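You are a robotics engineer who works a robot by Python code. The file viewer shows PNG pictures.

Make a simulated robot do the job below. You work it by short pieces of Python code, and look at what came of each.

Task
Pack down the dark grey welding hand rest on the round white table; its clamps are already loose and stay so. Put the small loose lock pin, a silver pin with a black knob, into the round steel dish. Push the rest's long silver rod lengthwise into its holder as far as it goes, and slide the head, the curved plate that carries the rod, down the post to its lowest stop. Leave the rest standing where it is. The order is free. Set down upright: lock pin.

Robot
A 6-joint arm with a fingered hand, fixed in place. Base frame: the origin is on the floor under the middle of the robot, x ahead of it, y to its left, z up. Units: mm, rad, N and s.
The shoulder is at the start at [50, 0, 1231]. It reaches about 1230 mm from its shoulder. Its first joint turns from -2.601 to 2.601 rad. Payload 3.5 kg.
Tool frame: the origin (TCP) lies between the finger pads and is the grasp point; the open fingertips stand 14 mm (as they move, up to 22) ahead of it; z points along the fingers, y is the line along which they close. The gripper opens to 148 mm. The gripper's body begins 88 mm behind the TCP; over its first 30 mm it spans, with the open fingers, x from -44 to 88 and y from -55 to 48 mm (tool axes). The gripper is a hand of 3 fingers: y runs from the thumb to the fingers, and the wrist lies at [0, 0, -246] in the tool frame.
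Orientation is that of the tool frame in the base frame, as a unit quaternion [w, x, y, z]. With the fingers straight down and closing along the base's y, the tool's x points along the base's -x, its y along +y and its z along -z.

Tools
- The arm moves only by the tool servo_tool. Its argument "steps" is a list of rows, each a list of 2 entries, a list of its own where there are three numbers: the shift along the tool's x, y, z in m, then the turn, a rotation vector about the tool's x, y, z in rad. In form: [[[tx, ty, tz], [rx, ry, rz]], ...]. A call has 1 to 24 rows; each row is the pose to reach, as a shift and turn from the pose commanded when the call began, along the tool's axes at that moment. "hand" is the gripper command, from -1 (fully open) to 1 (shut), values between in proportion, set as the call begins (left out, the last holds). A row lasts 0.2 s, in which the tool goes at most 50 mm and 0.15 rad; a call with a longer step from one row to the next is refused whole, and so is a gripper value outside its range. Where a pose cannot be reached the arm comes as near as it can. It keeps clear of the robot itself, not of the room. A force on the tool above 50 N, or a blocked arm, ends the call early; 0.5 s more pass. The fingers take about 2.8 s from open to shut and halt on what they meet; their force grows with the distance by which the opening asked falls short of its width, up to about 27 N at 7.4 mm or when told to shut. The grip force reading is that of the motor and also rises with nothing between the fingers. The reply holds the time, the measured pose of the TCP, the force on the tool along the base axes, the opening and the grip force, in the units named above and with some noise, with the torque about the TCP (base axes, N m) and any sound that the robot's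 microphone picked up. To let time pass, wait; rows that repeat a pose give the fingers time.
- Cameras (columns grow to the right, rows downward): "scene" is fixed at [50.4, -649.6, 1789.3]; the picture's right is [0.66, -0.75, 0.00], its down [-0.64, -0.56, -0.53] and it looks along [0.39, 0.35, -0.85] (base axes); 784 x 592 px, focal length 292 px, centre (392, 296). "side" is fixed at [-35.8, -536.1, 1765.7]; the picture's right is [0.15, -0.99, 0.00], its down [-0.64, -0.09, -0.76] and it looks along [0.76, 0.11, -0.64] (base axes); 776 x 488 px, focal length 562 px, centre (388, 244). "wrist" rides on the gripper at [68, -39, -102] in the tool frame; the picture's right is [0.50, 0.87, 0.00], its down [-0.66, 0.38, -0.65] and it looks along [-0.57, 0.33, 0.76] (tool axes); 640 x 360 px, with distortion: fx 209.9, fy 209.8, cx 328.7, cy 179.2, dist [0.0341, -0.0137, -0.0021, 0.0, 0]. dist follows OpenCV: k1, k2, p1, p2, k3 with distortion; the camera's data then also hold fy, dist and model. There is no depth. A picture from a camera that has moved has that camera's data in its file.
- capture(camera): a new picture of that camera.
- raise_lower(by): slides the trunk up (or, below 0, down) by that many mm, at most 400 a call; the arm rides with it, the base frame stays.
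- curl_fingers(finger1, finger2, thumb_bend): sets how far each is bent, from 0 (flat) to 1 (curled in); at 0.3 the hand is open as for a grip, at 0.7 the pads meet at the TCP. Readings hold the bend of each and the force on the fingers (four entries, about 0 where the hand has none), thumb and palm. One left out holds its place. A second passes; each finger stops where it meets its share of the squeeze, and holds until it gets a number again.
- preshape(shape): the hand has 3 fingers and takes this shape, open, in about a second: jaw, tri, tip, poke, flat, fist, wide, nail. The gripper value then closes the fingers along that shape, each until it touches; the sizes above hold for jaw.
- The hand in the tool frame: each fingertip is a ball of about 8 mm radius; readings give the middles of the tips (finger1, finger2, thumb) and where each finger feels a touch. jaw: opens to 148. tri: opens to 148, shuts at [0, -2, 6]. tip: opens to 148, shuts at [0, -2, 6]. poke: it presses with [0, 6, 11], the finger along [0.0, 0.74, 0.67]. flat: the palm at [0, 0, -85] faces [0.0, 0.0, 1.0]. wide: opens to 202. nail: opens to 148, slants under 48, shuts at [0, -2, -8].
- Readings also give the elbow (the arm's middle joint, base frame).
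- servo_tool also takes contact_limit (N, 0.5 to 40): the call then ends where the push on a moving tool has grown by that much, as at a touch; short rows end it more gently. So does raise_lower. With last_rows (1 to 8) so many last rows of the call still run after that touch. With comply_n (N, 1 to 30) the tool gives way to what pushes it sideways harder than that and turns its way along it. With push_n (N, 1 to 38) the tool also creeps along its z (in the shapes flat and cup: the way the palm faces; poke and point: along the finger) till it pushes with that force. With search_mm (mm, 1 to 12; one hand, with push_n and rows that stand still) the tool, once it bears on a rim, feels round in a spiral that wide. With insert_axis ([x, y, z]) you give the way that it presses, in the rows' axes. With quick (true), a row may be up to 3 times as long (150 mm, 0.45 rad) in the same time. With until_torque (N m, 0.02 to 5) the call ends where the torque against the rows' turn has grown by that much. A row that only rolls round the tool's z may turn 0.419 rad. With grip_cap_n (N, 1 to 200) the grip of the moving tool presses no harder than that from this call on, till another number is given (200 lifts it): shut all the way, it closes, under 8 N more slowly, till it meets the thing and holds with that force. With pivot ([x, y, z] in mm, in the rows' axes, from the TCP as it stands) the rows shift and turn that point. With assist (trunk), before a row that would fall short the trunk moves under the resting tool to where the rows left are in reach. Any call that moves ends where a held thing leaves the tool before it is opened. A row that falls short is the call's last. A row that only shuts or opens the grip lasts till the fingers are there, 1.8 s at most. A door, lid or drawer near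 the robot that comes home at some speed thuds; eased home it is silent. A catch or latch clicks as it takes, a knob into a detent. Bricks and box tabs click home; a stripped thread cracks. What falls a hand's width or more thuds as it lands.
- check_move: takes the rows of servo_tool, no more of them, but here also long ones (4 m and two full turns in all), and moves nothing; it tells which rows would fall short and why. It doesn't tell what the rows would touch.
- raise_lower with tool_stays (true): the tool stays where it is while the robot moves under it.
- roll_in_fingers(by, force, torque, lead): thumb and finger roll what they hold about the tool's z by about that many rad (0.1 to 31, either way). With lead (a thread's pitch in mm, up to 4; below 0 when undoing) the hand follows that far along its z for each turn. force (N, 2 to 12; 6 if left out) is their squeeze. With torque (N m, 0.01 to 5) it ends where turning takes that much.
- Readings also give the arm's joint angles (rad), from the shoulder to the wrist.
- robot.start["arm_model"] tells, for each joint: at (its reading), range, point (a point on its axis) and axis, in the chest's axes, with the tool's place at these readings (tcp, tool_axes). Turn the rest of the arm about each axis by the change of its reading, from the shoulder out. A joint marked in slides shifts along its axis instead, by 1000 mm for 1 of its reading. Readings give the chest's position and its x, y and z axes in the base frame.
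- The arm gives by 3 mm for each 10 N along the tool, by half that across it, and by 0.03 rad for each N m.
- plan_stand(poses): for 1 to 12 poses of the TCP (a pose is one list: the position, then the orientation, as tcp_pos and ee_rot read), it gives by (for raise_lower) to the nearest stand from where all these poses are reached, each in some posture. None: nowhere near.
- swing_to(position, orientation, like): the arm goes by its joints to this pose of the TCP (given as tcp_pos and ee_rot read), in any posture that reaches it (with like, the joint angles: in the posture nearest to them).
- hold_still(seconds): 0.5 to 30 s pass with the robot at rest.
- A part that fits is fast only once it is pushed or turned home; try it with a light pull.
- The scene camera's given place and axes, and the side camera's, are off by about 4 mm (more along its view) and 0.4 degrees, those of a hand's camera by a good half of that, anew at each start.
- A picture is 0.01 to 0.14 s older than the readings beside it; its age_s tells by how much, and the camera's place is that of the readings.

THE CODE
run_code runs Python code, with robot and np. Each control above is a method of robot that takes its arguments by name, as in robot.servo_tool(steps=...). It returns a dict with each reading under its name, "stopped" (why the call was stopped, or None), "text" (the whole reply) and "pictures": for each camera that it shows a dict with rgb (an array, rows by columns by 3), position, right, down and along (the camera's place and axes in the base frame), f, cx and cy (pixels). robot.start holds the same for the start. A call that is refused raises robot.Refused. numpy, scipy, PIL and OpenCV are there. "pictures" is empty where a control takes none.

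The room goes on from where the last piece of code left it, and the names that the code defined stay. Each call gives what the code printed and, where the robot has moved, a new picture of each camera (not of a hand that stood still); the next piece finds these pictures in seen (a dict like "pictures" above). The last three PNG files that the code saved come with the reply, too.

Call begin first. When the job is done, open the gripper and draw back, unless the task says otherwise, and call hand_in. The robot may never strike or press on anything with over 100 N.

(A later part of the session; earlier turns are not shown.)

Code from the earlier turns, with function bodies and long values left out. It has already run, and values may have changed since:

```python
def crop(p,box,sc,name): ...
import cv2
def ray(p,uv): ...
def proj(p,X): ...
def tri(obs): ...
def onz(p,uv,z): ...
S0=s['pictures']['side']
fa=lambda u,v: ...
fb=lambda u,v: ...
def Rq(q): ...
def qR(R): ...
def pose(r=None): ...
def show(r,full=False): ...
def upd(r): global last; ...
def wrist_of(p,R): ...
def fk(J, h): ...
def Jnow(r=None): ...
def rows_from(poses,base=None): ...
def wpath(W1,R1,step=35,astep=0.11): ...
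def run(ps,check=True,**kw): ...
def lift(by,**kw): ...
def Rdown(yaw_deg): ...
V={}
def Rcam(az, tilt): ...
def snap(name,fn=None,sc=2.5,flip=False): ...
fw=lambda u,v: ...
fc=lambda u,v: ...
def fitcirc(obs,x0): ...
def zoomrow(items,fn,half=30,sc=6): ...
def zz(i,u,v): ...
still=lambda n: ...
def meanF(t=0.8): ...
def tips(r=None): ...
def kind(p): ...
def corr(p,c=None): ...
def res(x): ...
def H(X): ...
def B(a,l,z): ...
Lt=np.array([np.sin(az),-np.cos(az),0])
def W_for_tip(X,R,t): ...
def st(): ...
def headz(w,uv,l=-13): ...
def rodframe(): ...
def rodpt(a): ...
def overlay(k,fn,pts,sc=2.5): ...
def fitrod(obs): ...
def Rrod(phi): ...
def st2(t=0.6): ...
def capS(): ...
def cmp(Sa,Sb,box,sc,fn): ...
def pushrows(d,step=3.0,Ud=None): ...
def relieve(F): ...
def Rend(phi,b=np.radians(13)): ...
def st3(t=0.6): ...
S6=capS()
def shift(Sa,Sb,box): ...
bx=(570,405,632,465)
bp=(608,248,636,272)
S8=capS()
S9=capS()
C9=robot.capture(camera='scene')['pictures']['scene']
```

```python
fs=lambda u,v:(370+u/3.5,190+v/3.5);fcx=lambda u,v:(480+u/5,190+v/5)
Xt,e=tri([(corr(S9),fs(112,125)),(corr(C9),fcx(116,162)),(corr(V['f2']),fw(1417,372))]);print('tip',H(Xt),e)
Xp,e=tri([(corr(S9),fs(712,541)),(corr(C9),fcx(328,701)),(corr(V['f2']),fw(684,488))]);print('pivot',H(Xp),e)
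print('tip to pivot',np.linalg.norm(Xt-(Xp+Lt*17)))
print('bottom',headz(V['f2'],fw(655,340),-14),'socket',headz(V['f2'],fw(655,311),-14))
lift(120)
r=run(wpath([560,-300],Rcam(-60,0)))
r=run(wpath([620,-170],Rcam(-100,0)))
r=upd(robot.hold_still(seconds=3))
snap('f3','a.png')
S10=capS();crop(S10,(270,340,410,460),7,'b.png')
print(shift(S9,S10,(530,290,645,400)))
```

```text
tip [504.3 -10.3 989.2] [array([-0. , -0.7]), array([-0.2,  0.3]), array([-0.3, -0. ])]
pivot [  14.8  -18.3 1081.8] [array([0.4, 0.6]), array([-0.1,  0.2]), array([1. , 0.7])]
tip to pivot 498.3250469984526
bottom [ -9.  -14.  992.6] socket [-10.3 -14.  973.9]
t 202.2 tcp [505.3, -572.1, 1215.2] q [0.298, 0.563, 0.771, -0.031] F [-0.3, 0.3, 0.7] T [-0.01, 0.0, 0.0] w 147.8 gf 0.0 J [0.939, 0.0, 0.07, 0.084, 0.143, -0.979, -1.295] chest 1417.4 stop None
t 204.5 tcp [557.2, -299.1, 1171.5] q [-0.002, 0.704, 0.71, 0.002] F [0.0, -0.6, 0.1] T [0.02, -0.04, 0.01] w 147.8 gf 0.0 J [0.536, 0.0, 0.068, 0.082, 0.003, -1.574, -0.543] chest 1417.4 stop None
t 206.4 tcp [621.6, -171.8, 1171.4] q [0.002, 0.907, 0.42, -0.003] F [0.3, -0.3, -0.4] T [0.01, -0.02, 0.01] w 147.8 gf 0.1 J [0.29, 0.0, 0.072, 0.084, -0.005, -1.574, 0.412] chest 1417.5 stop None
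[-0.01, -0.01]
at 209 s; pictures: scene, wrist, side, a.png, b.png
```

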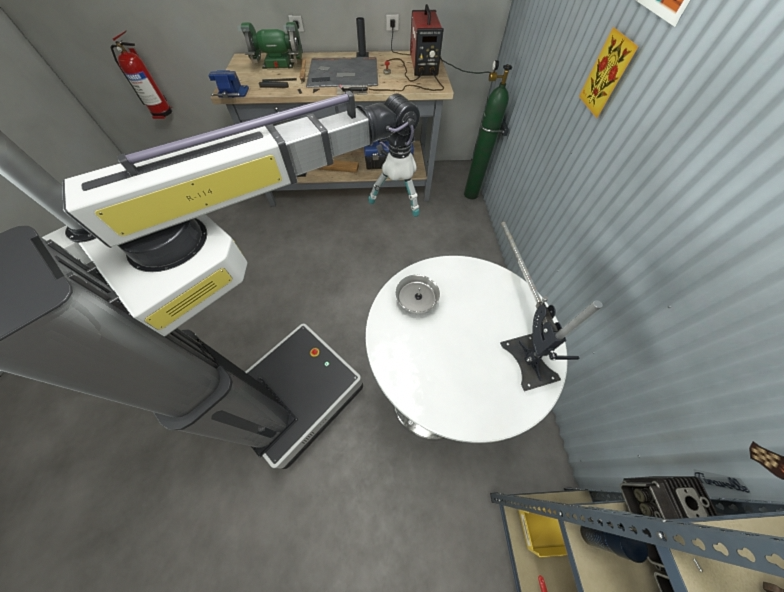

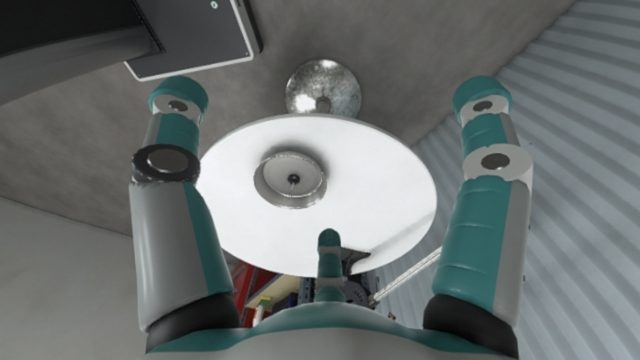

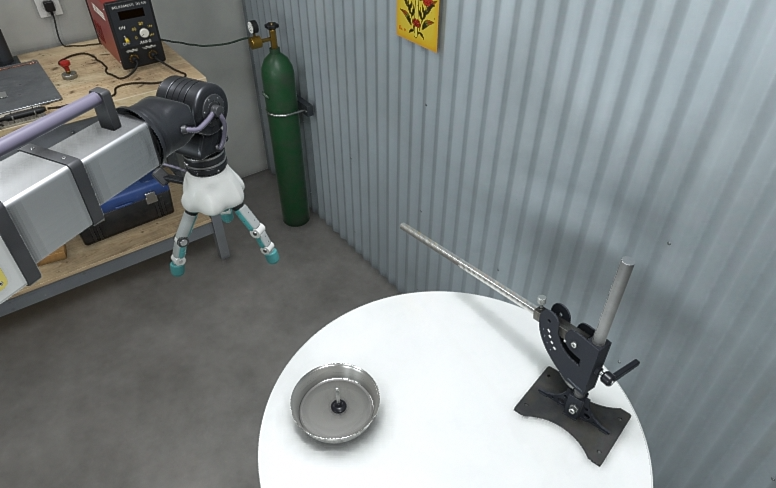

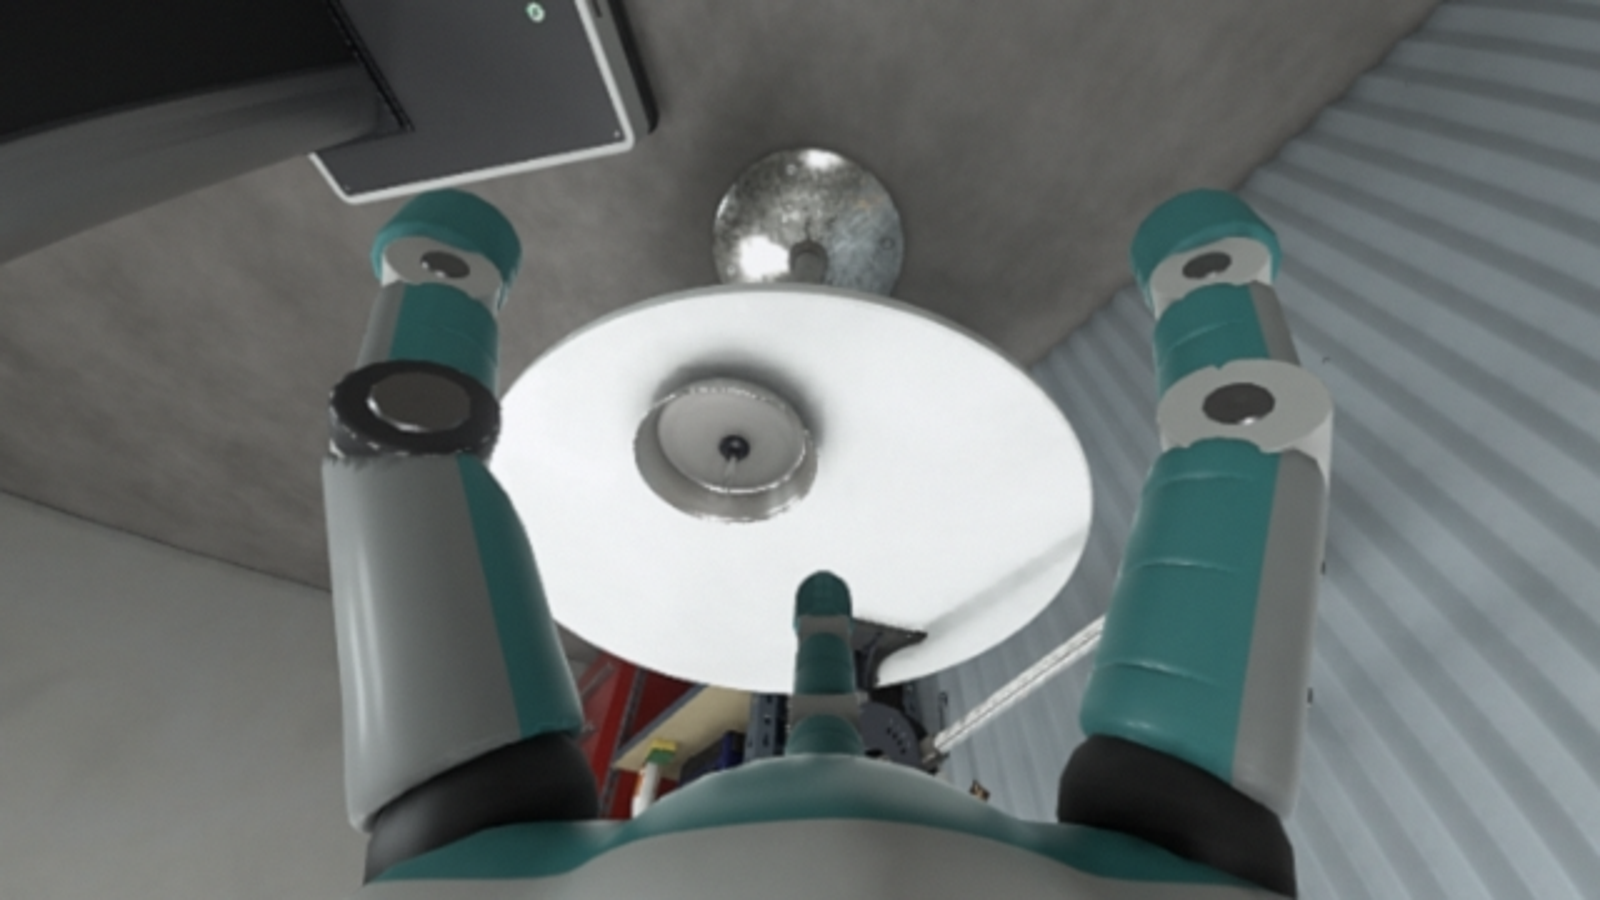

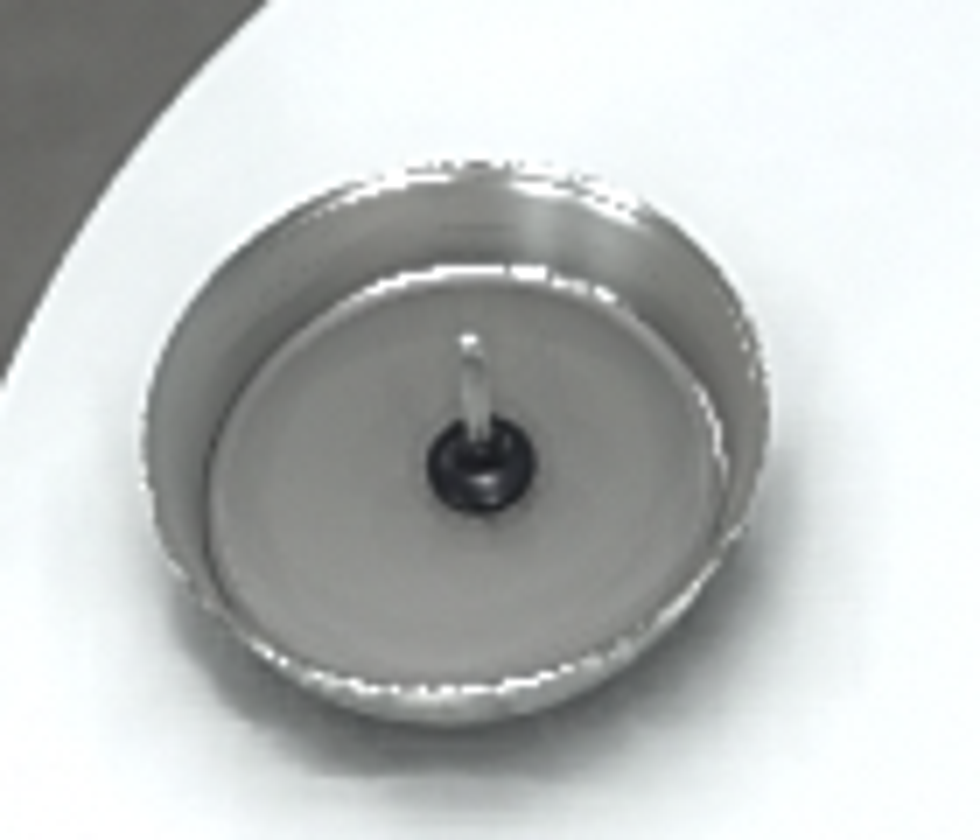

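Request:
hand_in()

```text
Handed in.
```

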